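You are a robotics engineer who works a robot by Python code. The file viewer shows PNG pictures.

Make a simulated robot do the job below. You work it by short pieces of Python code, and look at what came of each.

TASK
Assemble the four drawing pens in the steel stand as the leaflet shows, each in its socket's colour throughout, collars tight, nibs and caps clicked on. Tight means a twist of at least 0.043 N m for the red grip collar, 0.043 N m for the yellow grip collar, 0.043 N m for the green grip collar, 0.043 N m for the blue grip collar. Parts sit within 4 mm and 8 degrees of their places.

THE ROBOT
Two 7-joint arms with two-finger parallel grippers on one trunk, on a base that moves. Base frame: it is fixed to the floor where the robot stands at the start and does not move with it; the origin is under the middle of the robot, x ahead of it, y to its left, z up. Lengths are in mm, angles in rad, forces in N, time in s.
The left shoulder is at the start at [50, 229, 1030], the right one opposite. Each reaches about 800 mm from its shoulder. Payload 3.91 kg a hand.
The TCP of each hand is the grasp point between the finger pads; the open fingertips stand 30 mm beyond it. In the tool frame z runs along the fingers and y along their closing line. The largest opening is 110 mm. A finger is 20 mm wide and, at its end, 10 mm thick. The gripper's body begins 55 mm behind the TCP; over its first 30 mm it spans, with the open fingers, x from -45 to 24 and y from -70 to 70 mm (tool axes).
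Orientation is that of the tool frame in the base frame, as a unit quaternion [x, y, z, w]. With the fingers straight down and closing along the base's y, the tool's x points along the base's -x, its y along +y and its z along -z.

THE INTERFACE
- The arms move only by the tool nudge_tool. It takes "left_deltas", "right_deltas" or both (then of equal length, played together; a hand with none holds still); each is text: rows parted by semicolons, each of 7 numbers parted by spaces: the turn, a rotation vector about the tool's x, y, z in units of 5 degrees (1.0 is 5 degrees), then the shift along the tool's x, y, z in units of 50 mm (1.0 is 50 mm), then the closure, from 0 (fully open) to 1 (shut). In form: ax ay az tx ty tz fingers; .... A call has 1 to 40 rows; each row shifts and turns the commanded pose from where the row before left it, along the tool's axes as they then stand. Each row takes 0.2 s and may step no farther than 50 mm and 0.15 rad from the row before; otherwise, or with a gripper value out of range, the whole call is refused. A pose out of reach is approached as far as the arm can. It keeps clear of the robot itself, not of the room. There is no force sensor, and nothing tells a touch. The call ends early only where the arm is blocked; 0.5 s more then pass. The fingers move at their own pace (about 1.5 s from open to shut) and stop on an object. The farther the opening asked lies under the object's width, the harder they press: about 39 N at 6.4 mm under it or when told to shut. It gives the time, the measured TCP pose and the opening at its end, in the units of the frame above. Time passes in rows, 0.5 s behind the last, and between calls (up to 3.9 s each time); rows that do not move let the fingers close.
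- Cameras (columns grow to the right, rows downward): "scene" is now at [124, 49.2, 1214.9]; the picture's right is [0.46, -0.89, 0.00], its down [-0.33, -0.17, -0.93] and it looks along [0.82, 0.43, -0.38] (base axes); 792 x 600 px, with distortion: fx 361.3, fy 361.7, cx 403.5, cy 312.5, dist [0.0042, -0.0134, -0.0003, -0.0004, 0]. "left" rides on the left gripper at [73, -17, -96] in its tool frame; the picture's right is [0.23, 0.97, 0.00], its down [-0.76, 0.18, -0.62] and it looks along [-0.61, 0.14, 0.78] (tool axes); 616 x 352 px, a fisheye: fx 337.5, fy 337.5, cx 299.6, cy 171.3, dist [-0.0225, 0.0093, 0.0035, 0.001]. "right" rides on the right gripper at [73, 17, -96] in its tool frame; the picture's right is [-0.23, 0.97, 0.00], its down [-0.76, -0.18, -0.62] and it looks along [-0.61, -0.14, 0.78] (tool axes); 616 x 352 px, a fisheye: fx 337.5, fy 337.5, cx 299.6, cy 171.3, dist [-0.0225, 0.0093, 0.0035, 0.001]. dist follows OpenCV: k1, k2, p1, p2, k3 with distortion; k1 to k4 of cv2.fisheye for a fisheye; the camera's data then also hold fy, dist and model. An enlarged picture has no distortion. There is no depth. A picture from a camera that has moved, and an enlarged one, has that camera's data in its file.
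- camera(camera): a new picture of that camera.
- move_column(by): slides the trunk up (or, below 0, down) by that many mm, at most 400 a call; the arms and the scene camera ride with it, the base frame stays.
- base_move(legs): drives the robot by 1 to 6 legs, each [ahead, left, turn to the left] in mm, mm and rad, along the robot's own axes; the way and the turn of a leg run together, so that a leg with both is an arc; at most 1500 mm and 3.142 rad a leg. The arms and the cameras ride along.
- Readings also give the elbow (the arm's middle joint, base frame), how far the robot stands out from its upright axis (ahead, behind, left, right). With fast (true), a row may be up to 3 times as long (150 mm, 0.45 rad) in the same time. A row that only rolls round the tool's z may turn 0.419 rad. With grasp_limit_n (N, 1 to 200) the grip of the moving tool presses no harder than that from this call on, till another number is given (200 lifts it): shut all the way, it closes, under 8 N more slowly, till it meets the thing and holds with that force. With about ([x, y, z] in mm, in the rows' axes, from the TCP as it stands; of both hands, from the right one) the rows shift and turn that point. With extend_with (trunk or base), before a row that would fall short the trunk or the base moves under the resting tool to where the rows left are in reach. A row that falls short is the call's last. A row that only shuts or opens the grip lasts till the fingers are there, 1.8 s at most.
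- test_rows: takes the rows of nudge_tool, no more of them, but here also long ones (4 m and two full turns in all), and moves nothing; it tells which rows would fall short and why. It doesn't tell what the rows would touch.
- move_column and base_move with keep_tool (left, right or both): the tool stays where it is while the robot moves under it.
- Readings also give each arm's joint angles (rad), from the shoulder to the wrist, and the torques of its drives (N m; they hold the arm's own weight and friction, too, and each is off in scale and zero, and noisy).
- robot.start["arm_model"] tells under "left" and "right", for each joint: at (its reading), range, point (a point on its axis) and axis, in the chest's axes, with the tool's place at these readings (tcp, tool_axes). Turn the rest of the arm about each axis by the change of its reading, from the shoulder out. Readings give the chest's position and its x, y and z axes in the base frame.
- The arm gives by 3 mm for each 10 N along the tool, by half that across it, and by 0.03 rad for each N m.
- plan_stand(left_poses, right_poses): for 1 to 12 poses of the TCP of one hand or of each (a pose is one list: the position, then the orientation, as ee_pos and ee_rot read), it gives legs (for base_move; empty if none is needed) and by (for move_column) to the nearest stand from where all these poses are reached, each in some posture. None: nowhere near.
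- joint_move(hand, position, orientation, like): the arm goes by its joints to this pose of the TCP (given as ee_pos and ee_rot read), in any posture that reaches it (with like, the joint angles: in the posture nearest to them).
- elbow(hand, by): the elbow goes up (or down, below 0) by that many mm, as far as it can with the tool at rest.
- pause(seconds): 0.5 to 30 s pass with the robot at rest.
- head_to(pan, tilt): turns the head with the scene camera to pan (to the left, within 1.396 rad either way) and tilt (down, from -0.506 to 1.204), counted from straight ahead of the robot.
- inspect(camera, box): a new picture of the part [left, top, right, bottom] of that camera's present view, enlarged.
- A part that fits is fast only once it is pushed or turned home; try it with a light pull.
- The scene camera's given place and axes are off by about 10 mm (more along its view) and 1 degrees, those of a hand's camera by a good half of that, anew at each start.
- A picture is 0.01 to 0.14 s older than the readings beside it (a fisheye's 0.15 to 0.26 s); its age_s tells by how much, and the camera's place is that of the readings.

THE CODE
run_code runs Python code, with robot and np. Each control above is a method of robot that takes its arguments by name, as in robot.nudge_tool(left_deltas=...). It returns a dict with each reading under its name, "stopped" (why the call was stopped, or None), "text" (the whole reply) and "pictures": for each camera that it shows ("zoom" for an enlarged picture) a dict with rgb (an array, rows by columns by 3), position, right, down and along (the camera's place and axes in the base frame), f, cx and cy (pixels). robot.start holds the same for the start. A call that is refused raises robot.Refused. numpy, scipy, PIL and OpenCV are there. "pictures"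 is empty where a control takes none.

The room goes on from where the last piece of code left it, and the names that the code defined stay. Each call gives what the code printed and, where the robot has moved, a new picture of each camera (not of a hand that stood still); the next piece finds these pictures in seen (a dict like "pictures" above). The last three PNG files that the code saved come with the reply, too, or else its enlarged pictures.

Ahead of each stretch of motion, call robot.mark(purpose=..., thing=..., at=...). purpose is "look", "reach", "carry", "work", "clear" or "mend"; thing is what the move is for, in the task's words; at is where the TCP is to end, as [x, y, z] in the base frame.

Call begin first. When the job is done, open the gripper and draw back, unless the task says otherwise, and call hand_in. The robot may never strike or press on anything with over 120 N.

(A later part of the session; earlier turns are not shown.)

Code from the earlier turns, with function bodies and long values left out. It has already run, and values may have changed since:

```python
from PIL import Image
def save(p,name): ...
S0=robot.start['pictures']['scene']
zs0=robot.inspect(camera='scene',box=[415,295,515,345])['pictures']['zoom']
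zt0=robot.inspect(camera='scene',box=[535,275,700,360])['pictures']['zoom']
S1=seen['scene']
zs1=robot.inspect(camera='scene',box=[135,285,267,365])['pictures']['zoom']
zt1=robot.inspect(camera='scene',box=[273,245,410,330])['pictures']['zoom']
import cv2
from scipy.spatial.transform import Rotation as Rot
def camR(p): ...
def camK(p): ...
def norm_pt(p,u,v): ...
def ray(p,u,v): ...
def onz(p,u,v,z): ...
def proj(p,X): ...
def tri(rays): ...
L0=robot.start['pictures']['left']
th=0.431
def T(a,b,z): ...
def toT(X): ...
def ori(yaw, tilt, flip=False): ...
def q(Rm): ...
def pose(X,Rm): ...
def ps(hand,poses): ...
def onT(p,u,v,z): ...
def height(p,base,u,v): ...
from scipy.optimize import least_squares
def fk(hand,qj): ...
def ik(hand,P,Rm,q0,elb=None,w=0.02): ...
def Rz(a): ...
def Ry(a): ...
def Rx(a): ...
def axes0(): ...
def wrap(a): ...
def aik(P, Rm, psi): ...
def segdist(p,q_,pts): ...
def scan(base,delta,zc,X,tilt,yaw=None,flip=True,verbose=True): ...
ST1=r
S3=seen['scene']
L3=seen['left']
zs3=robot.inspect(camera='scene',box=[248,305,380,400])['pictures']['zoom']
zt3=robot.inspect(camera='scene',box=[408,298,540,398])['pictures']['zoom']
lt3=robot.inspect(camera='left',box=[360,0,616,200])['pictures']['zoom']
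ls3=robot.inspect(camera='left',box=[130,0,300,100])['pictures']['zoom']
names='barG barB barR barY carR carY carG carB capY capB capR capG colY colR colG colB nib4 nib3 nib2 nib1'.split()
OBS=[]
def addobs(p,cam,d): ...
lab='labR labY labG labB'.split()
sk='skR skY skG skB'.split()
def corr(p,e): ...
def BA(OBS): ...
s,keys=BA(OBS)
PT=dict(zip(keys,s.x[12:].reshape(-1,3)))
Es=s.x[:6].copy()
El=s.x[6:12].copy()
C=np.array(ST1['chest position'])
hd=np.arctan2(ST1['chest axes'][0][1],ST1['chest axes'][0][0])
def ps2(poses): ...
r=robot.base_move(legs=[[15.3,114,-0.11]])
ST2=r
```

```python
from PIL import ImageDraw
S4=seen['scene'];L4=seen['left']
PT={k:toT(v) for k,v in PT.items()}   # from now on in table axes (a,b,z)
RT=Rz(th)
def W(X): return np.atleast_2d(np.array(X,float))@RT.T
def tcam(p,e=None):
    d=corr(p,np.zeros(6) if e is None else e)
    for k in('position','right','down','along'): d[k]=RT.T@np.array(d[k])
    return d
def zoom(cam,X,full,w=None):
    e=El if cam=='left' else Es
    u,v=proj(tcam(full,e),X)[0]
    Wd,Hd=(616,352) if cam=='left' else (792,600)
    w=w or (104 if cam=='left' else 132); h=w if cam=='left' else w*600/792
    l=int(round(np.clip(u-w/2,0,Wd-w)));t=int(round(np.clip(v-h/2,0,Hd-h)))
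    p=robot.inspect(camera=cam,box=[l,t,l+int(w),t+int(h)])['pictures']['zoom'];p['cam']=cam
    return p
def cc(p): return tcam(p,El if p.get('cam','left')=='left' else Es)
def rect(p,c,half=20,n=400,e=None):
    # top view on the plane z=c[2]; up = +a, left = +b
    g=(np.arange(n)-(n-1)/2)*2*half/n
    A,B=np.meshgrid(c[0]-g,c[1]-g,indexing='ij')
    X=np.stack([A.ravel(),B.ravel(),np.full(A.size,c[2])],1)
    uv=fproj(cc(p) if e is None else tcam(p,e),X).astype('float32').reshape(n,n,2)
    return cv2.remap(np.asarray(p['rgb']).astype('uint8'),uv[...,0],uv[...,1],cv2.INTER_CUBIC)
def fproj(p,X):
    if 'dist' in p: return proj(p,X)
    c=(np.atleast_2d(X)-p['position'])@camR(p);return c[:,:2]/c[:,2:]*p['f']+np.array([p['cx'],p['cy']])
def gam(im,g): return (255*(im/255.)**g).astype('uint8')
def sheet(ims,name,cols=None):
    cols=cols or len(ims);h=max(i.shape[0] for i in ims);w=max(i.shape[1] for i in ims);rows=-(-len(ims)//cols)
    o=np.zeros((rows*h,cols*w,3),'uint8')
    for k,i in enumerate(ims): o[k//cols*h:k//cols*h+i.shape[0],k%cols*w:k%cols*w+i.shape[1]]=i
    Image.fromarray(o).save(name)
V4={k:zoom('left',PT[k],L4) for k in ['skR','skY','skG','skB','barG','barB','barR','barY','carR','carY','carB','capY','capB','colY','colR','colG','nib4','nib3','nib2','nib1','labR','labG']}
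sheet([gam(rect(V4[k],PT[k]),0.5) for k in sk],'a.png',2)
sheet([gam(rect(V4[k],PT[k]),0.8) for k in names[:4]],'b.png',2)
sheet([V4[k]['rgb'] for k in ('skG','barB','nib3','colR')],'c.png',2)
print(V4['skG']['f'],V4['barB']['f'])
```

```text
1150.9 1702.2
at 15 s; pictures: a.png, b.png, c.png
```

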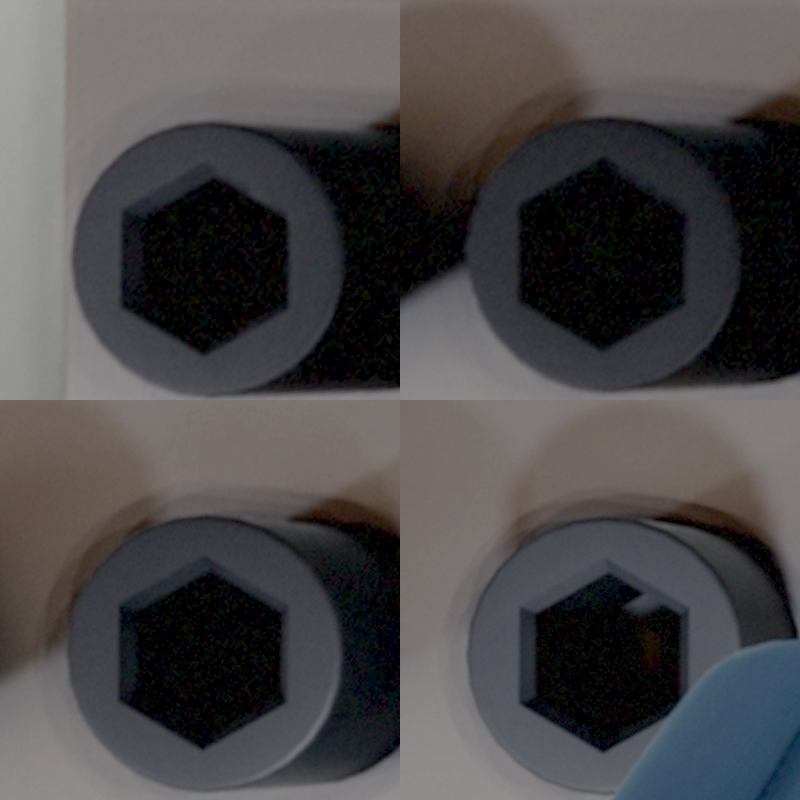

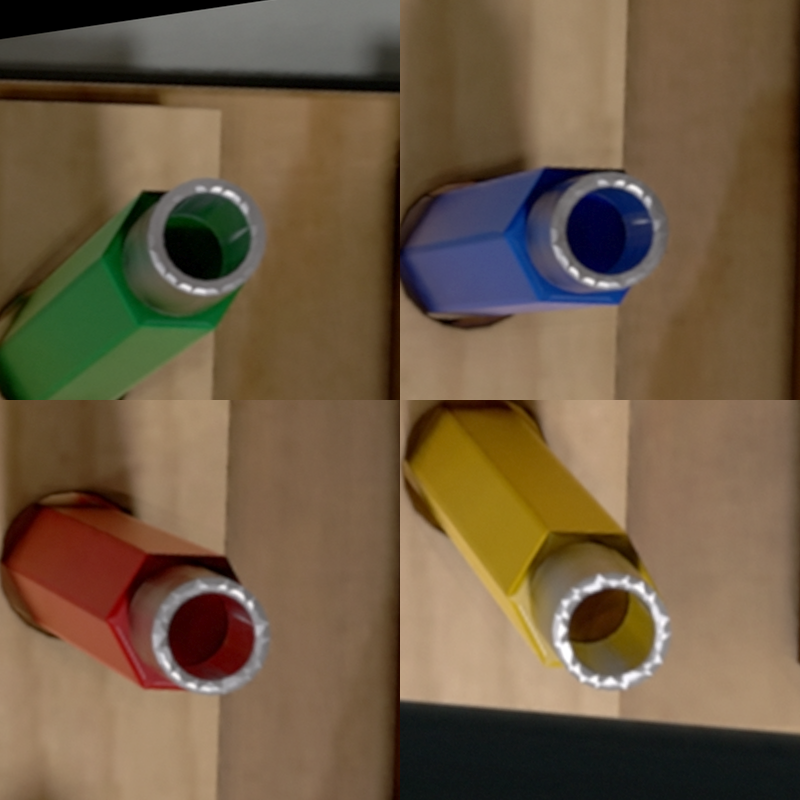

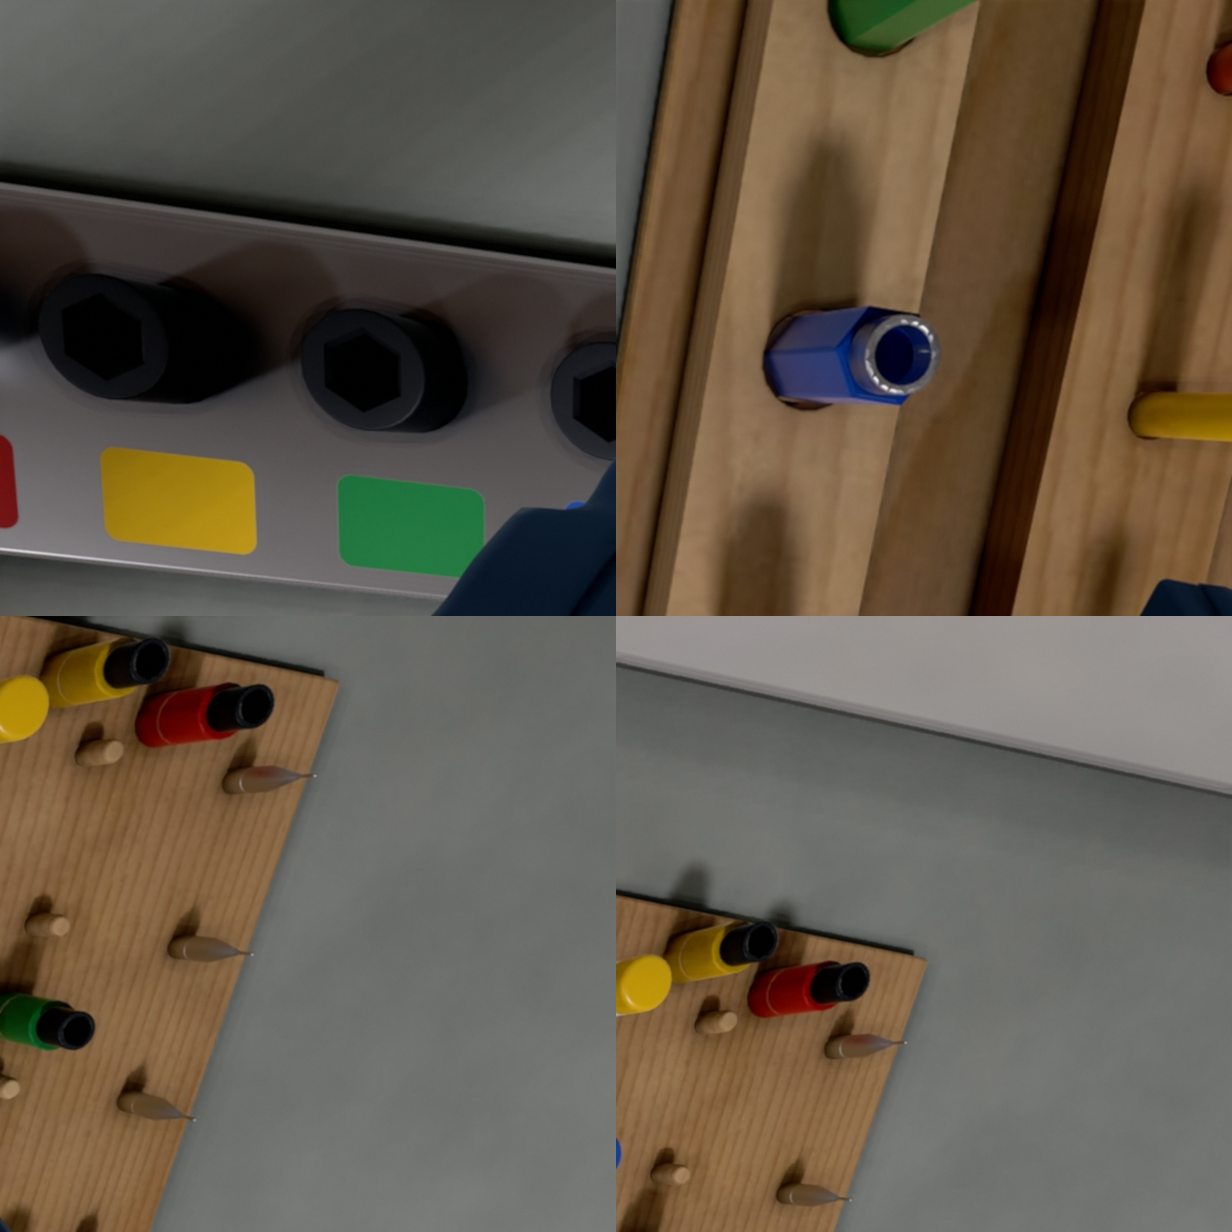

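```python
from scipy.ndimage import map_coordinates,gaussian_filter
def prep(p,g=0.6,sig=1.2):
    key=('_im',g,sig)
    if key not in p: p[key]=[gaussian_filter((np.asarray(p['rgb'])[...,c]/255.)**g,sig) for c in range(3)]
    return p[key]
def samp(p,P,X,g=0.6,sig=1.2):
    uv=fproj(P,X.reshape(-1,3));ims=prep(p,g,sig)
    return np.stack([map_coordinates(i,[uv[:,1],uv[:,0]],order=1,mode='nearest') for i in ims],-1).reshape(X.shape[:-1]+(3,))
def ring(c,r,ang):
    r=np.asarray(r,float);ang=np.asarray(ang,float)
    return np.stack([c[0]+r*np.cos(ang),c[1]+r*np.sin(ang),c[2]+0*r*ang],-1)
def fitc(p,c,circs,search=3.,free=False,win=0.35,P=None):
    # circs: list of (radius, dz, from_deg, to_deg), angles counted from the direction away from the camera
    P=P or cc(p);c=np.array(c,float);away=np.arctan2(*(c-P['position'])[[1,0]])
    A=[away+np.radians(np.arange(k[2],k[3],4.)) for k in circs]
    def score(cs):
        s=0
        for k,a in zip(circs,A):
            d=np.stack([np.cos(a),np.sin(a),0*a],-1);X=cs[:,None,:]+d*k[0]+np.array([0,0,k[1]])
            g=np.linalg.norm(samp(p,P,X+0.15*d)-samp(p,P,X-0.15*d),axis=-1);s=s+np.sqrt(g).sum(1)
        return s
    if search>0:
        g=np.arange(-search,search+.01,0.12 if search<=3 else 0.2);cs=c+np.array([[i,j,0] for i in g for j in g]);c=cs[np.argmax(score(cs))]
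    rad=np.array([k[0] for k in circs],float)
    for it in range(2):
        E=[];t=np.arange(-win,win+.001,0.025)
        for i,(k,a) in enumerate(zip(circs,A)):
            X=ring(c+[0,0,k[1]],rad[i]+t[None,:],a[:,None]);v=samp(p,P,X)
            g=np.linalg.norm(v[:,4:]-v[:,:-4],axis=-1);j=g.argmax(1);ok=(j>0)&(j<g.shape[1]-1)&(g.max(1)>0.004)
            for m in np.where(ok)[0]:
                y0,y1,y2=g[m,j[m]-1:j[m]+2];o=0.5*(y0-y2)/(y0-2*y1+y2-1e-12)
                rr=rad[i]+t[j[m]+2]+o*0.025;E.append((i,c[0]+rr*np.cos(a[m]),c[1]+rr*np.sin(a[m])))
        E=np.array(E);ii=E[:,0].astype(int)
        def f(x): return np.hypot(E[:,1]-x[0],E[:,2]-x[1])-(x[2:][ii] if free else rad[ii])
        s=least_squares(f,np.r_[c[:2],rad] if free else c[:2],loss='cauchy',f_scale=0.05)
        c[:2]=s.x[:2]
        if free: rad=s.x[2:]
    inl=float((np.abs(s.fun)<0.1).sum()/sum(len(a) for a in A))
    return c,rad,round(inl,2)
def over(p,c,circs,half=12,n=400,g=0.7,extra=()):
    im=gam(rect(p,c,half,n),g).copy();P=cc(p);o=P['position']
    for cx,r,col in [(np.array(c)+[0,0,k[1]],k[0],(0,255,255)) for k in circs]+list(extra):
        X=ring(cx,r,np.radians(np.arange(0,360,6.)));X=o+(X-o)*((c[2]-o[2])/(X[:,2]-o[2]))[:,None]
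        for x in X:
            u=(c[1]-x[1])*n/(2*half)+(n-1)/2;v=(c[0]-x[0])*n/(2*half)+(n-1)/2
            cv2.circle(im,(int(round(u)),int(round(v))),1,col,-1)
    return im
CIR={'sk':[(13.6,0,-110,110)],'bar':[(5.9,0,-100,100),(4.4,0,80,280)],'cap':[(8.8,-1.5,-85,85)],'col':[(6.3,0,-90,90)],'car':[(1.9,-0.7,-85,85)]}
ims=[]
for k in sk+names[:4]:
    ty=k[:-1];c,rad,inl=fitc(V4[k],PT[k]+[-4.5,-0.7,0],CIR[ty],free=True);print(k,c,rad,inl)
    ims.append(over(V4[k],c,[(r,)+x[1:] for r,x in zip(rad,CIR[ty])],16 if ty=='sk' else 10,300))
sheet(ims,'a.png',4)
for r_,p in ((robot.start,L0),(ST1,L3),(ST2,L4)):
    Rm=Rot.from_quat(r_['left_ee_rot']).as_matrix()
    print(Rm.T@(p['position']-np.array(r_['left_ee_pos'])),np.round(Rm.T@camR(p),4).T.tolist())
```

```text
skR [1096.63  -52.25  800.55] [13.67] 0.69
skY [1096.22 -108.2   800.53] [13.79] 0.56
skG [1095.67 -164.23  800.51] [13.88] 0.8
skB [1094.83 -220.    800.51] [13.62] 0.69
barG [1167.24 -410.45  842.76] [5.87 4.37] 0.95
barB [1107.2  -408.45  842.75] [5.82 4.37] 0.89
barR [1047.16 -406.54  842.75] [5.64 4.41] 0.7
barY [ 987.08 -404.62  842.79] [5.57 4.52] 0.59
[ 72.33 -17.16 -96.49] [[0.2267, 0.974, 0.0029], [-0.7602, 0.1788, -0.6246], [-0.6088, 0.1395, 0.781]]
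[ 71.47 -16.38 -98.03] [[0.2269, 0.9739, 0.0018], [-0.7618, 0.1786, -0.6227], [-0.6068, 0.1399, 0.7824]]
[ 71.1  -15.99 -96.75] [[0.2277, 0.9737, 0.002], [-0.7611, 0.1793, -0.6233], [-0.6072, 0.1405, 0.782]]
at 15 s; pictures: a.png
```

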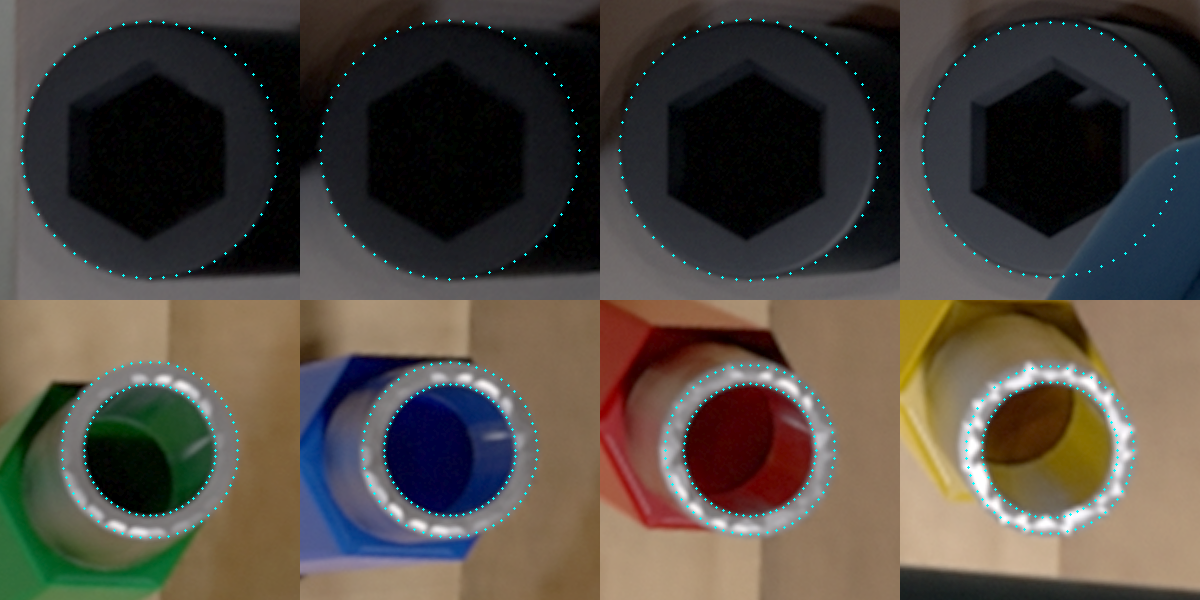

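```python
from scipy.spatial.transform import Slerp
LOG=[];CUR=ST2
def tpose(r=None):
    r=r or CUR
    return RT.T@np.array(r['left_ee_pos']),RT.T@Rot.from_quat(r['left_ee_rot']).as_matrix()
def clos(op): return float(np.clip(1-op/110.,0,1))
GRIP=0.0
def plan(start,wps,acc=450.):
    # wps: dicts P,R,(v mm/s),(blend mm),(g closure reached at that waypoint)
    Ps=[start[0]]+[np.array(w['P'],float) for w in wps];Rs=[start[1]];gs=[GRIP]
    for w in wps: Rs.append(w.get('R',Rs[-1]));gs.append(w.get('g',gs[-1]))
    n=len(wps);L=[max(np.linalg.norm(Ps[i+1]-Ps[i]),330*Rot.from_matrix(Rs[i].T@Rs[i+1]).magnitude(),1e-3) for i in range(n)]
    S=np.r_[0,np.cumsum(L)];s=np.linspace(0,S[-1],1500)
    rv=np.array([Rot.from_matrix(Rs[0].T@R).as_rotvec() for R in Rs]);Y=np.c_[np.array(Ps),rv,gs]
    lin=lambda t:np.stack([np.interp(t,S,Y[:,k]) for k in range(7)],-1)
    Z=lin(s)
    for i in range(1,n):
        b=min(wps[i-1].get('blend',0),L[i-1]*0.95 if i==1 else L[i-1]/2,L[i]*0.95 if i==n-1 else L[i]/2)
        if b>0:
            m=np.abs(s-S[i])<b;t=((s[m]-S[i]+b)/(2*b))[:,None]
            Z[m,:6]=((1-t)**2*lin(S[i]-b)+2*t*(1-t)*Y[i]+t**2*lin(S[i]+b))[:,:6]
    seg=np.clip(np.searchsorted(S,s,side='right')-1,0,n-1);v=np.array([wps[k].get('v',200.) for k in seg],float);ds=s[1]-s[0]
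    v[0]=v[-1]=min(8.,v.min())
    for i in range(1,len(s)): v[i]=min(v[i],np.sqrt(v[i-1]**2+2*acc*ds))
    for i in range(len(s)-2,-1,-1): v[i]=min(v[i],np.sqrt(v[i+1]**2+2*acc*0.7*ds))
    t=np.r_[0,np.cumsum(2*ds/(v[1:]+v[:-1]))];N=max(1,int(np.ceil(t[-1]/0.2-0.1)))
    out=[]
    for tk in np.linspace(0,t[-1],N+1)[1:]:
        z=np.array([np.interp(tk,t,Z[:,k]) for k in range(7)]);out.append((z[:3],Rs[0]@Rot.from_rotvec(z[3:6]).as_matrix(),z[6]))
    return out
def rows_of(start,traj):
    P,R=start;rows=[]
    for p,r,g in traj:
        rv=Rot.from_matrix(R.T@r).as_rotvec()/np.radians(5);d=R.T@(p-P)/50
        rows.append(' '.join('%.5f'%x for x in [*rv,*d])+' %.4f'%np.clip(g,0,1));P,R=p,r
    return '; '.join(rows)
def show(r=None):
    r=r or CUR;P,R=tpose(r)
    yaw=np.degrees(np.arctan2(R[0,1],-R[1,1]));tilt=np.degrees(np.arccos(-R[2,2]));roll=np.degrees(np.arcsin(R[2,1]))
    print('t',r['clock'],'TCP',P,'yaw %.2f tilt %.2f roll %.2f'%(yaw,tilt,roll),'open',r['left_opening'],'q',np.array(r['left_joint angles']),'elb',toT(np.array(r['left_elbow'])).round(),'tq',np.array(r['left_joint torques']),'zc',r['chest position'][2],'STOP '+str(r['stopped']) if r['stopped'] else '')
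CMD=tpose()
def run(traj,test=False,**kw):
    global CUR,CMD,GRIP
    txt=rows_of(CMD,traj)
    if test: print(len(traj),'rows;',robot.test_rows(left_deltas=txt)['text']);return
    r=robot.nudge_tool(left_deltas=txt,**kw);CUR=r;CMD=(traj[-1][0].copy(),traj[-1][1].copy());GRIP=traj[-1][2]
    LOG.append((CMD,r));P,R=tpose(r);show(r)
    print('   off cmd',P-CMD[0],np.degrees(Rot.from_matrix(R@CMD[1].T).as_rotvec()))
    if 'short' in r['text'] or r['stopped']: print(r['text'])
    return r
def go(wps,test=False,**kw): return run(plan(CMD,wps),test,**kw)
def mark(purpose,thing,P): robot.mark(purpose=purpose,thing=thing,at=[round(float(x),1) for x in RT@np.array(P,float)])
PHI=0.35
def O(yaw,tilt=PHI): return ori(np.radians(yaw),tilt,True)
def tcp_for(xy,ztcp,Rm,d=18.):
    return np.array([xy[0]-d*Rm[0,2],xy[1]-d*Rm[1,2],ztcp])
Rg=O(-32);Pg=tcp_for((1109,-408),838.6,Rg)
wp=[dict(P=Pg+[0,0,48],R=Rg,g=clos(30),v=130)]
go(wp,test=True)
mark('reach','blue barrel',Pg)
r=go(wp);print(r['text'][-400:]);print(r['pictures'].keys())
```

```text
8 rows; every row is in reach
t 16.6 TCP [1106.1 -405.6  883.9] yaw -31.99 tilt 19.84 roll -0.23 open 30.2 q [ 1.    2.06 -1.21  1.61 -1.44  1.09  0.36] elb [ 846. -157. 1105.] tq [ 0.43  6.22  5.76 -1.38 -0.16 -0.22 -0.02] zc 1029.7 
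   off cmd [ 2.34 -0.87 -2.7 ] [0.31 0.06 0.01]
 -0.02, 0.01, -0.12]
right_elbow: [115.7, -535.3, 1144.3]
left joints allow a turn about the tool's z of: [3.316, -2.618]
trunk travel left (down, up): [-249.0, 254.0]
robot x, y, heading: [474.9, -157.6, -0.873]
stands out: [337.0, 295.0, 753.0, 590.0]
chest position: [478.3, -159.3, 1029.7]
chest axes: [[0.6413, -0.7673, 0.0], [0.7673, 0.6413, 0.0], [0.0, 0.0, 1.0]]
head pan, tilt: [1.25, 0.421]
dict_keys([])
at 17 s; pictures: scene, left
```

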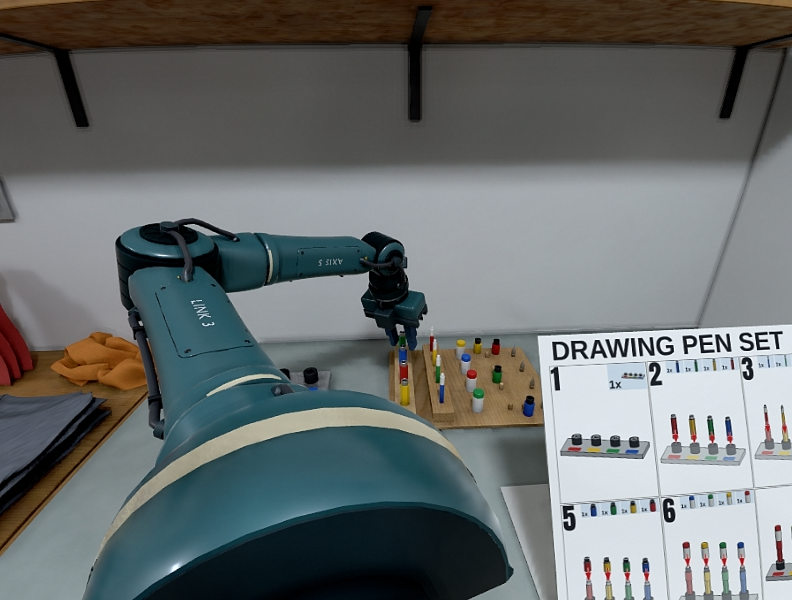

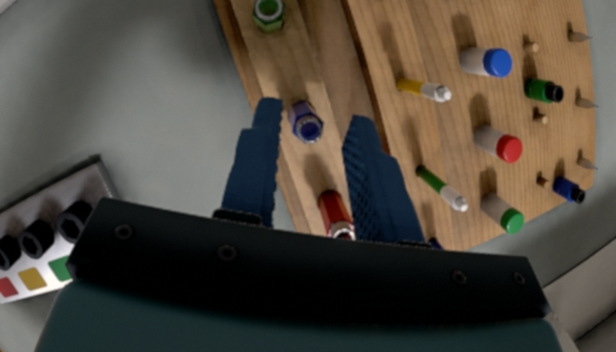

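```python
def cam_in_tool(p,r=None):
    P,R=tpose(r);c=tcam(p);return R.T@(c['position']-P),R.T@camR(c)
L5=robot.camera(camera='left');print(L5['text'][:200]);L5=L5['pictures']['left']
print(L4['position'],V4['skR']['position'],V4['nib1']['position'],seen['left']['position'],L5['position'])
m=cam_in_tool(L5);print(m[0],np.round(m[1].T,4).tolist())
def zoom(cam,X,full,f=2050):
    e=El if cam=='left' else Es
    P=tcam(full,e);u,v=proj(P,X)[0];c=(np.array(X)-P['position'])@camR(P);cs=c[2]/np.linalg.norm(c)
    Wd,Hd=(616,352) if cam=='left' else (792,600)
    w=int(max(40,616*337.5/f*cs**2)) if cam=='left' else int(792*361.3/max(f,2168)); h=w if cam=='left' else int(w*600/792)
    l=int(round(np.clip(u-w/2,0,Wd-w)));t=int(round(np.clip(v-h/2,0,Hd-h)))
    p=robot.inspect(camera=cam,box=[l,t,l+w,t+h])['pictures']['zoom'];p['cam']=cam
    return p
V5={k:zoom('left',PT[k],L5) for k in ['skG','skB','skY','barG','barB','carY','carG','capB','capR','capG','colG','colB','nib3','nib2','nib1']}
F5=robot.inspect(camera='left',box=[235,65,405,235])['pictures']['zoom'];F5['cam']='left'
save(F5,'a.png')
sheet([gam(rect(V5[k],PT[k],16,240),0.7) for k in V5],'b.png',5)
zsc5=zoom('scene',[1109,-408,850],seen['scene']);save(zsc5,'c.png')
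print({k:V5[k]['f'] for k in V5})
```

```text
taken
[1128.5  161.6 1107.9] [1128.5  161.6 1107.9] [1128.5  161.6 1107.9] [1211.   104.2  999.6] [1211.   104.2  999.6]
[ 72.12 -15.62 -96.92] [[0.2261, 0.9741, -0.0014], [-0.7623, 0.176, -0.6228], [-0.6064, 0.1419, 0.7824]]
{'skG': 1860.7, 'skB': 1893.9, 'skY': 1923.0, 'barG': 2178.1, 'barB': 2027.6, 'carY': 1925.6, 'carG': 1961.3, 'capB': 1886.2, 'capR': 1964.1, 'capG': 1915.0, 'colG': 1888.7, 'colB': 1944.7, 'nib3': 1508.5, 'nib2': 1790.6, 'nib1': 2018.7}
at 17 s; pictures: a.png, b.png, c.png
```

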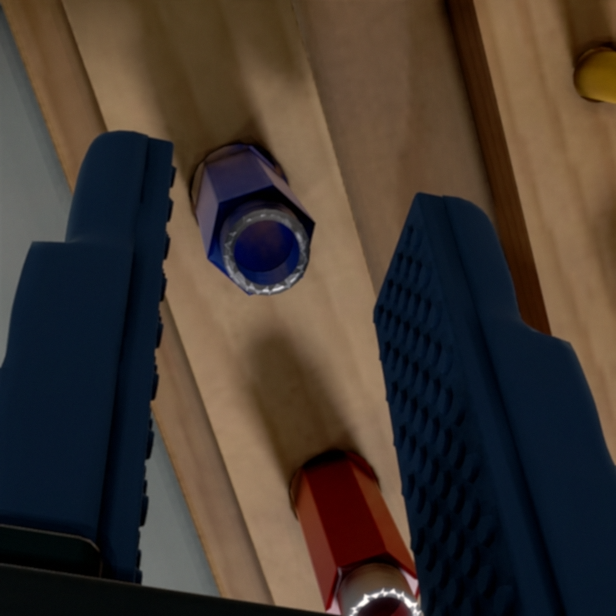

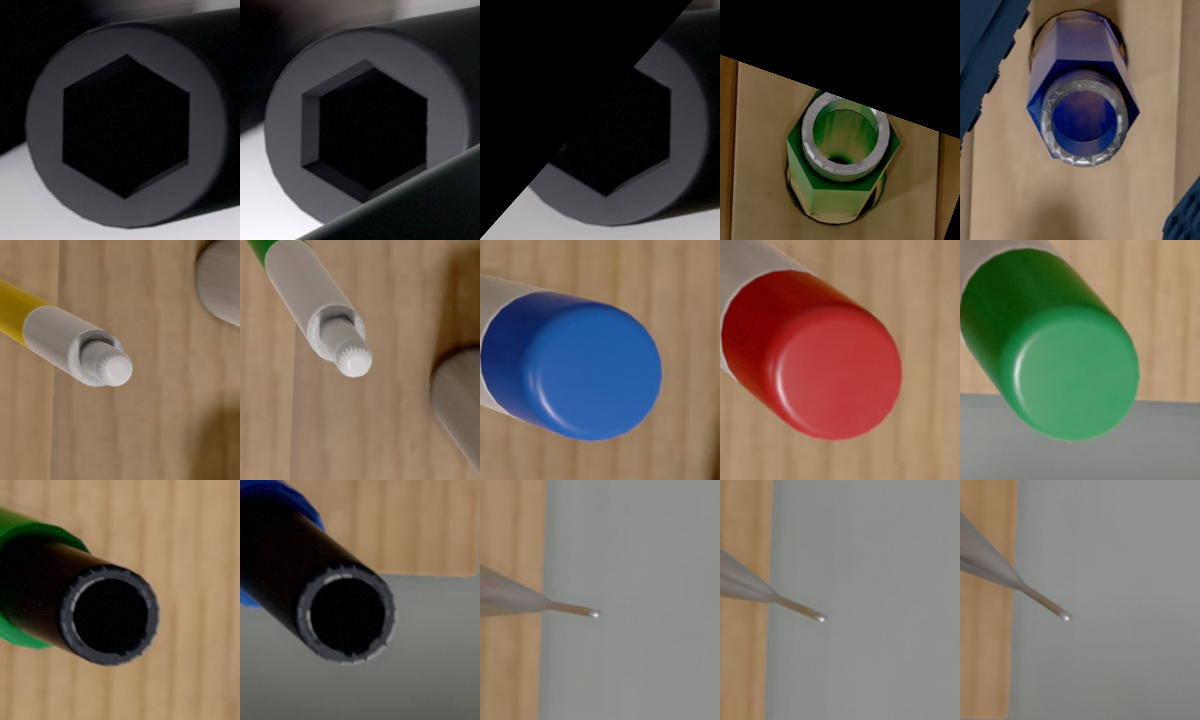

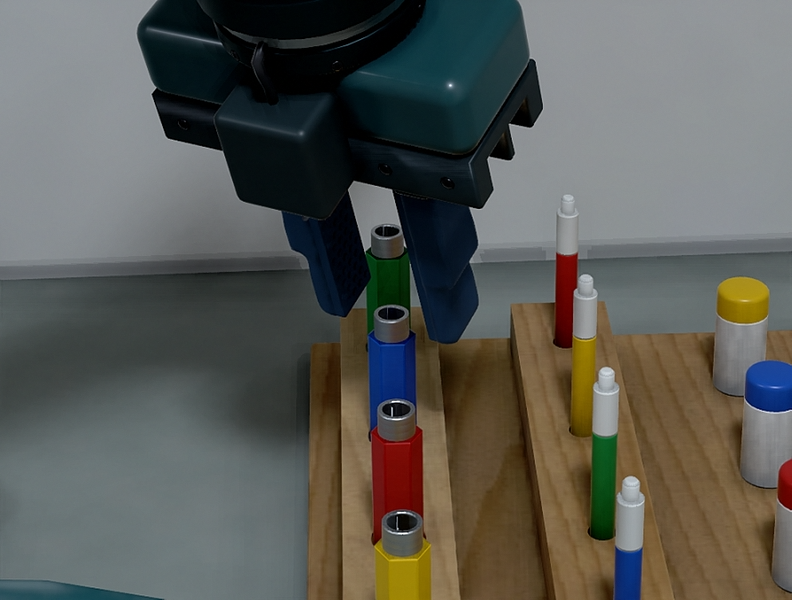

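```python
c0=fitc(V5['barB'],PT['barB'],CIR['bar'],free=True);print(c0)
CUR=robot.pause(seconds=0.5);show()
L5=robot.camera(camera='left')['pictures']['left'];print(L5['position'],L5['age_s'])
m=cam_in_tool(L5);print(m[0],np.round(m[1].T,4).tolist())
V5={k:zoom('left',PT[k],L5) for k in ['skG','skB','skY','barG','barB','carY','carG','capB','capR','capG','colG','colB','nib3','nib2','nib1']}
c1=fitc(V5['barB'],PT['barB'],CIR['bar'],free=True);print(c1)
for k in ['skG','skB','carY','carG','capB','capR','capG','colG','colB']:
    print(k,PT[k],fitc(V5[k],PT[k],CIR[k[:-1]],free=True))
F5=robot.inspect(camera='left',box=[255,80,385,210])['pictures']['zoom'];F5['cam']='left'
Image.fromarray(gam(F5['rgb'],0.6)).resize((1232,1232),Image.BICUBIC).save('a.png')
```

```text
(array([1109.85, -408.02,  842.75]), array([5.84, 4.4 ]), 0.77)
t 17.1 TCP [1105.82 -406.46  884.5 ] yaw -31.89 tilt 19.96 roll -0.10 open 30.2 q [ 1.    2.06 -1.21  1.61 -1.44  1.09  0.36] elb [ 845. -158. 1105.] tq [ 0.88  7.04  5.63 -1.32 -0.07 -0.32  0.07] zc 1029.7 
[1210.3  104.9 1001.5] 0.216
[ 71.87 -16.8  -98.35] [[0.2259, 0.9742, 0.0005], [-0.7618, 0.177, -0.6231], [-0.6071, 0.1404, 0.7821]]
(array([1109.09, -406.42,  842.75]), array([5.92, 4.45]), 0.76)
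skG [1101.02 -163.57  800.51] (array([1097.67, -161.13,  800.51]), array([13.93]), 0.78)
skB [1100.73 -219.6   800.51] (array([1097.39, -217.01,  800.51]), array([13.57]), 0.58)
carY [1108.53 -472.85  854.58] (array([1106.85, -471.75,  854.58]), array([2.52]), 1.0)
carG [1048.08 -470.51  854.59] (array([1046.5 , -469.77,  854.59]), array([2.47]), 0.98)
capB [1106.28 -537.58  815.14] (array([1104.48, -537.7 ,  815.14]), array([9.28]), 1.0)
capR [1046.67 -535.27  815.06] (array([1043.8 , -535.81,  815.06]), array([9.23]), 0.98)
capG [ 987.09 -533.25  815.07] (array([ 983.01, -532.66,  815.07]), array([10.35]), 0.28)
colG [1070.15 -593.98  808.98] (array([1068.49, -593.07,  808.98]), array([6.8]), 0.89)
colB [ 969.39 -620.09  808.91] (array([ 967.49, -619.54,  808.91]), array([6.8]), 0.91)
at 17 s; pictures: scene, a.png
```

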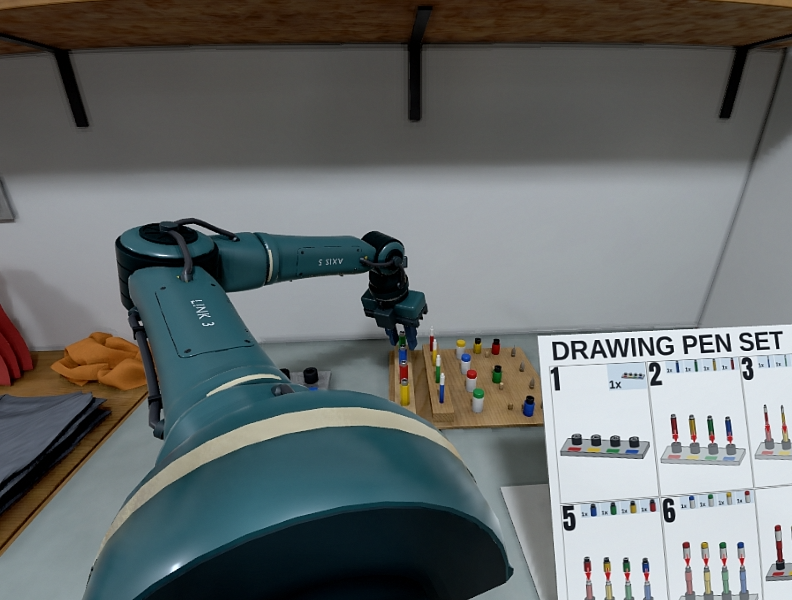

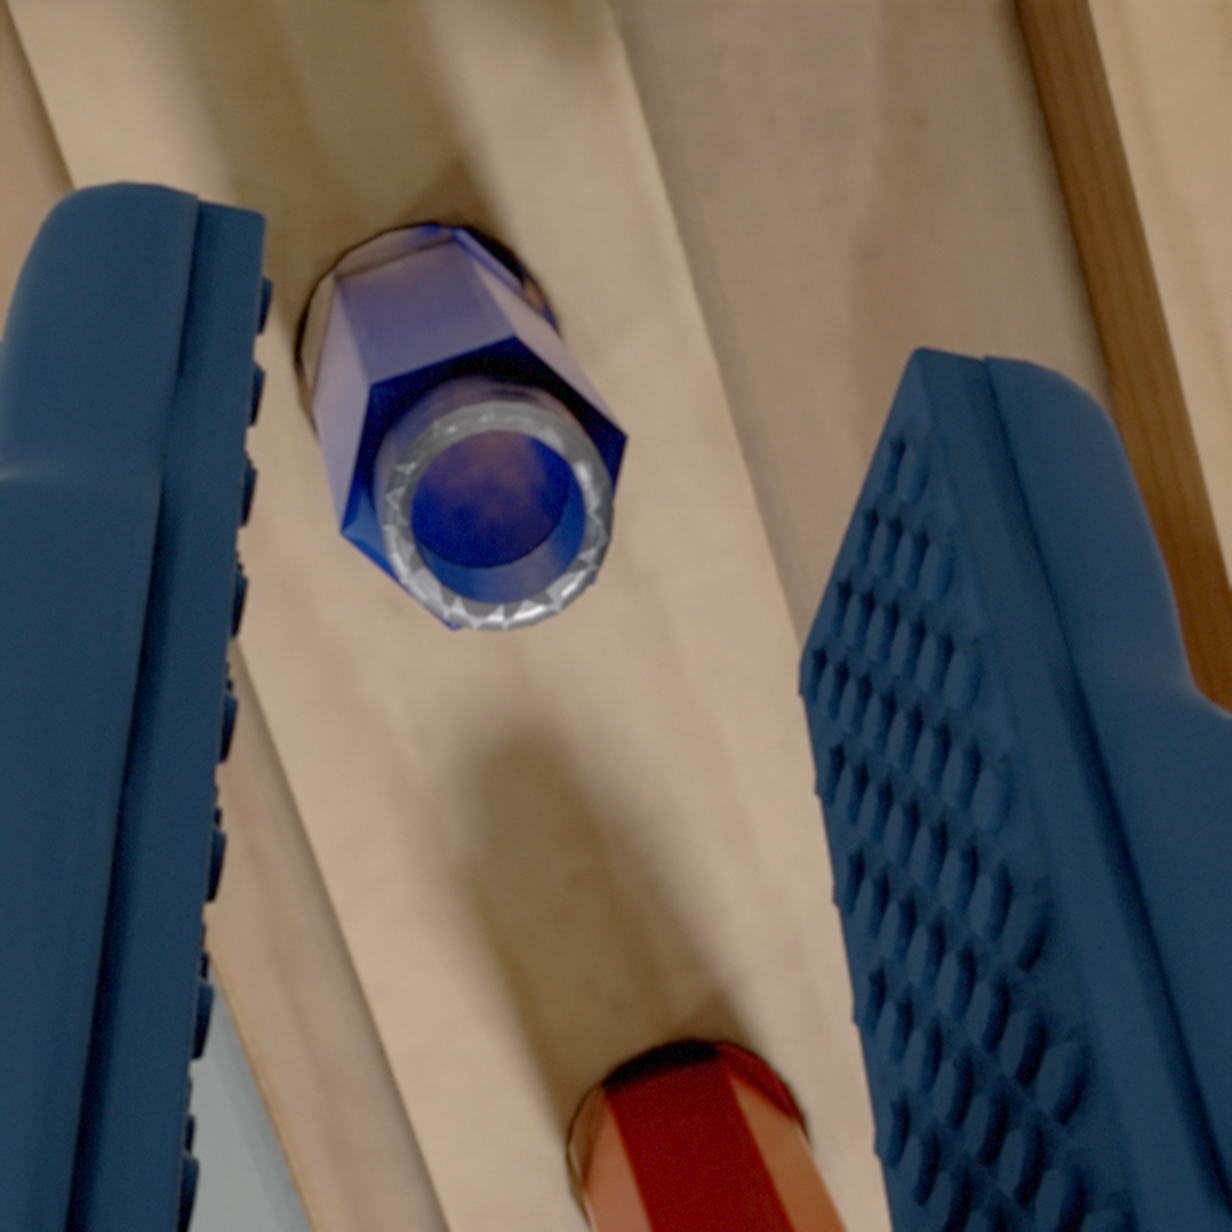

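```python
MT0=np.array([72.2,-16.5,-96.8]);MR0=np.array([[0.2266,0.974,0.001],[-0.7614,0.1779,-0.6233],[-0.6073,0.1404,0.782]]).T
u_,_,vt_=np.linalg.svd(MR0);MR0=u_@vt_
def toolpose(p,r):
    P,R=tpose(r);c=tcam(p);R2=camR(c)@MR0.T
    R=Rot.from_matrix([R,R2]).mean([1,1.5]).as_matrix()
    return 0.7*P+0.3*(c['position']-R@MT0),R
MT=MT0+MR0@El[:3];MR=MR0@Rot.from_rotvec(El[3:]).as_matrix()
def cc(p):
    if p.get('cam')=='left' and 'tool' in p:
        P,R=p['tool'];d={k:v for k,v in p.items() if k in('f','fy','cx','cy','dist','model')}
        d['position']=P+R@MT;d['right'],d['down'],d['along']=(R@MR).T;return d
    return tcam(p,El if p.get('cam','left')=='left' else Es)
def nrm(p,X):
    P=cc(p);c=(np.array(X)-P['position'])@camR(P);return c/np.linalg.norm(c)
def unit(v): return np.array(v)/np.linalg.norm(v)
VIEWS=[]   # dict(cam, pose, sig_t, sig_r, obs=[(key,dir,sig_rad)])
def hview(pose,st,sr): VIEWS.append(dict(cam='l',pose=pose,st=st,sr=sr,obs=[]));return VIEWS[-1]
for grp in ((S0,zs0,zt0),(S1,zs1,zt1),(S3,zs3,zt3)):
    c=tcam(grp[0]);v=dict(cam='s',pose=(c['position'],camR(c)),st=1. if grp[0] is not S3 else 2.,sr=0.001 if grp[0] is not S3 else .002,obs=[]);VIEWS.append(v)
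    for o in OBS:
        if any(o[0] is g for g in grp[1:]): v['obs'].append((o[2],unit(norm_pt(o[0],*o[3])),1.3/o[0]['f']))
v=hview(toolpose(L3,ST1),2.5,0.003)
for o in OBS:
    if o[0] is lt3 or o[0] is ls3: v['obs'].append((o[2],unit(norm_pt(o[0],*o[3])),1.2/o[0]['f']))
CIR.update(car=[(2.5,0,-85,85)],cap=[(9.25,0,-85,85)],col=[(6.8,0,-90,90)],sk=[(13.7,0,-110,110)])
PT0={k:v.copy() for k,v in PT.items()}
def addfits(v,V,ks,off=(0,0,0),minq=0.55):
    for k in ks:
        c,rad,inl=fitc(V[k],PT[k]+off,CIR[k[:-1]],free=True,search=4)
        ok=inl>=minq and abs(rad[0]/CIR[k[:-1]][0][0]-1)<0.05
        if ok: v['obs'].append((k+'o',nrm(V[k],c),0.0004))
        print(k,c,rad,inl,ok)
v4=hview(toolpose(L4,ST2),3,0.003);addfits(v4,V4,sk+['barG','barB','barR','barY','carR','carY','carB','capY','capB','colY','colR','colG'],(-3.5,-0.5,0))
v5=hview(toolpose(L5,CUR),0.45,0.0009);addfits(v5,V5,['skG','skB','barB','carY','carG','capB','capR','capG','colG','colB'],(-2,1,0))
FING=[(-1,30.2,10,unit(norm_pt(F5,132.75,106.75)),0.0007),(1,30.2,10,unit(norm_pt(F5,459.75,174.25)),0.0007),(1,30.2,-10,unit(norm_pt(F5,400.75,332.25)),0.002),
      (-1,109.8,10,unit(norm_pt(L4,193,84.5)),0.003),(1,109.8,10,unit(norm_pt(L4,429,135)),0.003)]
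def BA2(verbose=True):
    global MT,MR,Es,FC
    keys=sorted({o[0] for v in VIEWS for o in v['obs']});idx={k:i for i,k in enumerate(keys)}
    X0=np.array([PT[k] if k in PT else PT[k[:-1]] for k in keys]);nv=len(VIEWS)
    grp={}
    for i,k in enumerate(keys):
        if k[:2]!='tr' or True: grp.setdefault((k[:2] if k[:2] in('sk','tr') else k[:3],k.endswith('o')),[]).append(i)
    pairs=[(idx[k],idx[k[:-1]],{'ba':0,'sk':-0.3,'co':-0.3,'ca':-1.5 if k[:3]=='cap' else -1.}[k[:2]]) for k in keys if k.endswith('o') and k[:-1] in idx]
    pre=[(np.array([idx[o[0]] for o in v['obs']]),np.array([o[1] for o in v['obs']]),np.array([o[2] for o in v['obs']])) for v in VIEWS]
    def f(x):
        es,el,fc=x[:6],x[6:12],x[12:15];D=x[15:15+6*nv].reshape(-1,6);X=x[15+6*nv:].reshape(-1,3);r=[]
        mt=MT0+el[:3];mr=MR0@Rot.from_rotvec(el[3:]).as_matrix();rs=Rot.from_rotvec(es[3:]).as_matrix();dR=Rot.from_rotvec(D[:,3:]).as_matrix()
        for v,d,dr,(ii,dirs,sg) in zip(VIEWS,D,dR,pre):
            P=v['pose'][0]+d[:3];R=dr@v['pose'][1]
            o,Rc=(P+R@mt,R@mr) if v['cam']=='l' else (P+R@es[:3],R@rs)
            c=(X[ii]-o)@Rc;c/=np.linalg.norm(c,axis=1)[:,None];r+=[((c-dirs)/sg[:,None]).ravel(),d[:3]/v['st'],d[3:]/v['sr']]
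        for s_,op,xx,dr,sg in FING:
            c=(np.array([xx+fc[0],s_*(op/2+fc[1]),30+fc[2]])-mt)@mr;r.append((unit(c)-dr)/sg)
        for g in grp.values(): r.append((X[g,2]-X[g,2].mean())/0.1)
        for i,j,dz in pairs: r.append((X[i]-X[j]-[0,0,dz])/np.array([.05,.05,.5]))
        r+=[es[:3]/8,es[3:]/0.015,el[:3]/4,el[3:]/0.008,(fc-[0,0.3,0])/np.array([.4,.5,.5])]
        return np.concatenate(r)
    s=least_squares(f,np.concatenate([Es,np.zeros(9+6*nv),X0.ravel()]),loss='soft_l1',f_scale=1.5,x_scale='jac',max_nfev=40)
    x=s.x;Es=x[:6].copy();MT=MT0+x[6:9];MR=MR0@Rot.from_rotvec(x[9:12]).as_matrix();FC=x[12:15]
    cov=np.sqrt(np.diag(np.linalg.inv(s.jac.T@s.jac)))
    print('rms',np.sqrt(np.mean(s.fun**2)).round(2),'MT',MT,'+-',cov[6:9],'rot',np.degrees(x[9:12]),'+-',np.degrees(cov[9:12]),'FC',FC,'Es',Es[:3],np.degrees(Es[3:]))
    D=x[15:15+6*nv].reshape(-1,6)
    for v,d in zip(VIEWS,D):
        v['fit']=(v['pose'][0]+d[:3],Rot.from_rotvec(d[3:]).as_matrix()@v['pose'][1])
        if verbose: print(v['cam'],d[:3],np.degrees(d[3:]))
    for k,X in zip(keys,x[15+6*nv:].reshape(-1,3)): PT[k]=X.copy()
BA2()
for k in sorted(PT):
    if k.endswith('o') or k[:3] in('nib','lab') or k[:2]=='tr': print(k,PT[k])
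```

```text
skR [1096.63  -52.25  800.55] [13.66] 0.75 True
skY [1096.2  -108.2   800.53] [13.79] 0.6 True
skG [1095.65 -164.23  800.51] [13.88] 0.8 True
skB [1094.84 -220.01  800.51] [13.63] 0.76 True
barG [1167.25 -410.46  842.76] [5.85 4.37] 0.98 True
barB [1107.21 -408.45  842.75] [5.84 4.37] 0.9 True
barR [1047.16 -406.55  842.75] [5.65 4.41] 0.69 True
barY [ 987.1  -404.6   842.79] [5.56 4.5 ] 0.58 False
carR [1164.86 -474.94  854.59] [2.53] 0.95 True
carY [1104.98 -473.04  854.58] [2.48] 0.91 True
carB [ 985.16 -469.1   854.57] [2.32] 0.86 False
capY [1163.12 -540.39  815.11] [9.07] 0.58 True
capB [1103.02 -538.06  815.14] [9.07] 0.88 True
colY [1183.41 -583.6   808.95] [6.65] 0.36 False
colR [1175.31 -624.2   808.94] [6.51] 0.6 True
colG [1066.71 -594.63  808.98] [6.7] 0.84 True
skG [1097.66 -161.11  800.51] [13.93] 0.76 True
skB [1097.27 -217.21  800.51] [13.77] 0.71 True
barB [1109.09 -406.42  842.75] [5.92 4.45] 0.76 True
carY [1107.03 -471.41  854.58] [2.51] 1.0 True
carG [1047.02 -469.44  854.59] [2.47] 1.0 True
capB [1104.82 -536.57  815.14] [9.21] 1.0 True
capR [1044.63 -534.74  815.06] [9.13] 0.98 True
capG [ 984.34 -532.87  815.07] [9.02] 0.88 True
colG [1068.52 -593.02  808.98] [6.83] 0.84 True
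colB [ 967.46 -619.56  808.91] [6.79] 0.87 True
rms 0.36 MT [  74.69  -22.62 -101.31] +- [0.84 0.39 1.44] rot [ 0.25 -0.46  0.27] +- [0.16 0.11 0.14] FC [-0.04  0.94  0.06] Es [ 0.5  -2.39 -8.57] [-0.11 -0.12  0.9 ]
s [-0.15 -0.14  0.1 ] [ 0.03  0.01 -0.02]
s [ 0.16 -0.04 -0.07] [-0.03  0.    0.01]
s [-0.36  0.22  0.16] [-0.01  0.02  0.03]
l [-1.49 -1.06  0.44] [-0.07  0.03  0.06]
l [ 2.33 -0.33 -0.92] [ 0.03 -0.05 -0.04]
l [ 0.01  0.07 -0.01] [ 0.   -0.01 -0.01]
barBo [1112.16 -408.36  854.9 ]
barGo [1172.16 -410.4   854.9 ]
barRo [1052.19 -406.42  854.9 ]
capBo [1108.   -538.34  826.53]
capGo [ 987.93 -534.61  826.56]
capRo [1047.95 -536.49  826.53]
capYo [1168.25 -540.63  826.53]
carGo [1049.9  -471.54  865.64]
carRo [1170.05 -475.48  865.65]
carYo [1109.94 -473.46  865.65]
colBo [ 971.19 -621.14  820.38]
colGo [1071.82 -594.76  820.37]
colRo [1180.48 -624.46  820.39]
labB [1061.6  -219.96  791.85]
labG [1061.89 -163.99  791.85]
labR [1062.57  -52.08  791.86]
labY [1062.17 -108.08  791.85]
nib1 [ 984.55 -654.79  815.26]
nib2 [1044.32 -656.7   815.27]
nib3 [1103.79 -657.89  815.27]
nib4 [1164.69 -660.46  815.27]
skBo [1100.01 -220.06  812.78]
skGo [1100.53 -164.27  812.8 ]
skRo [1101.61  -52.19  812.79]
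skYo [1101.18 -108.22  812.79]
trBL [1213.22 -382.47  785.58]
trFL [ 953.89 -374.29  785.56]
trFR [ 944.16 -682.21  785.58]
at 17 s; pictures: none, as the robot has not moved
```

```python
S5=robot.camera(camera='scene')['pictures']['scene'];S5['cam']='scene'
def toolpt(pose,v): return pose[0]+pose[1]@np.array(v,float)
def draw(p,pts,g=0.6,r=2,P=None):
    im=gam(np.asarray(p['rgb']),g).copy()
    for u,v in fproj(P or cc(p),np.array(pts)): cv2.circle(im,(int(round(u)),int(round(v))),r,(255,0,255),-1)
    return im
z5a=zoom('scene',[1111,-408,858],S5,f=4300)
tp=v5['fit'];pts=[toolpt(tp,[x,s*(15.1+FC[1]),30]) for x in(-10,10) for s in(-1,1)]+[PT['barBo'],PT['barGo'],PT['barRo']]
Image.fromarray(draw(z5a,pts)).save('a.png')
z5t=zoom('scene',[1080,-520,820],S5,f=1500) 
z5n=zoom('scene',[1080,-610,800],S5)
Image.fromarray(draw(z5n,[PT[k] for k in PT if k.endswith('o') or k[:3]=='nib'],g=0.8,r=1)).save('b.png')
print(S5['position'],S4['position'])
```

```text
[ 594.6 -142.1 1210.5] [ 594.  -142.6 1210.5]
at 17 s; pictures: a.png, b.png
```

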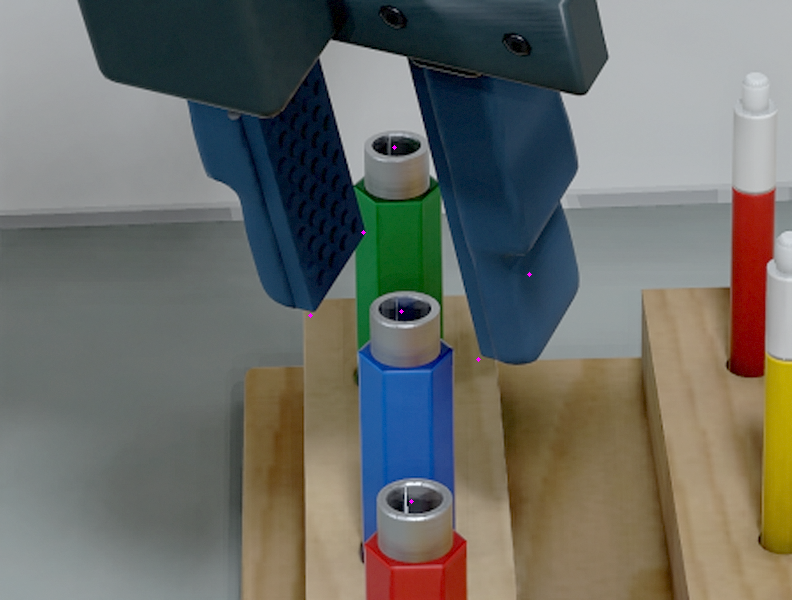

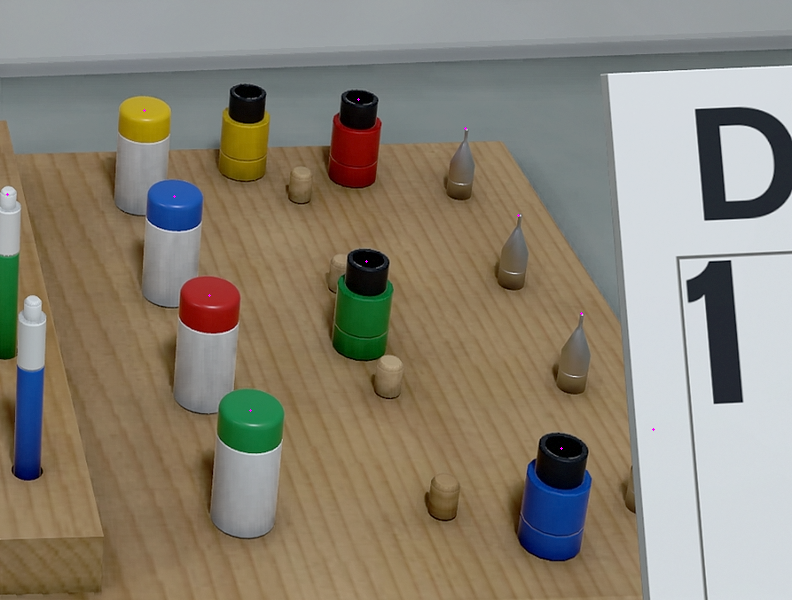

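```python
def hold(n=1,g=None): return [(CMD[0].copy(),CMD[1].copy(),GRIP if g is None else g) for _ in range(n)]
def tail(traj,n=1,g=None): return traj+[(traj[-1][0],traj[-1][1],traj[-1][2] if g is None else g)]*n
CMD=v5['fit']
Rg=O(-32);Pg=tcp_for(PT['barBo'],850.6,Rg)
mark('reach','blue barrel',Pg)
tr=plan(CMD,[dict(P=Pg+[0,0,20],R=Rg,v=60,blend=8),dict(P=Pg,v=60)])
r=run(tail(tail(tr,1),1,1.0),grasp_limit_n=22)
def view():
    p=robot.camera(camera='left')['pictures']['left'];p['cam']='left';p['tool']=toolpose(p,CUR);return p
def hz(X,full,f=2050):
    P=cc(full);u,v=proj(P,X)[0];c=(np.array(X)-P['position'])@camR(P);cs=c[2]/np.linalg.norm(c)
    w=int(max(40,616*337.5/f*cs**2));l=int(round(np.clip(u-w/2,0,616-w)));t=int(round(np.clip(v-w/2,0,352-w)))
    p=robot.inspect(camera='left',box=[l,t,l+w,t+w])['pictures']['zoom'];p['cam']='left';p['tool']=full['tool'];return p
def sz(X,f=2168):
    s=robot.camera(camera='scene')['pictures']['scene'];s['cam']='scene';return zoom('scene',X,s,f)
Lf=view();print(Lf['tool'][0]-CMD[0])
z=hz(PT['barBo']-[0,0,15],Lf);save(z,'a.png');save(sz(PT['barBo']-[0,0,15],3500),'b.png')
print(fitc(z,PT['barBo'],[(4.4,0,0,360)],free=True))
```

```text
t 19.6 TCP [1107.41 -401.8   852.1 ] yaw -32.04 tilt 20.19 roll 0.09 open 13.4 q [ 1.03  2.04 -1.32  1.61 -1.46  1.    0.37] elb [ 850. -156. 1100.] tq [ 0.96  6.65  5.26 -1.51 -0.18 -0.17  0.  ] zc 1030.0 
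   off cmd [0.49 3.29 1.5 ] [-0.15 -0.07 -0.04]
[0.46 2.46 0.96]
(array([1112.82, -406.06,  854.9 ]), array([4.46]), 0.97)
at 20 s; pictures: scene, left, a.png, b.png
```

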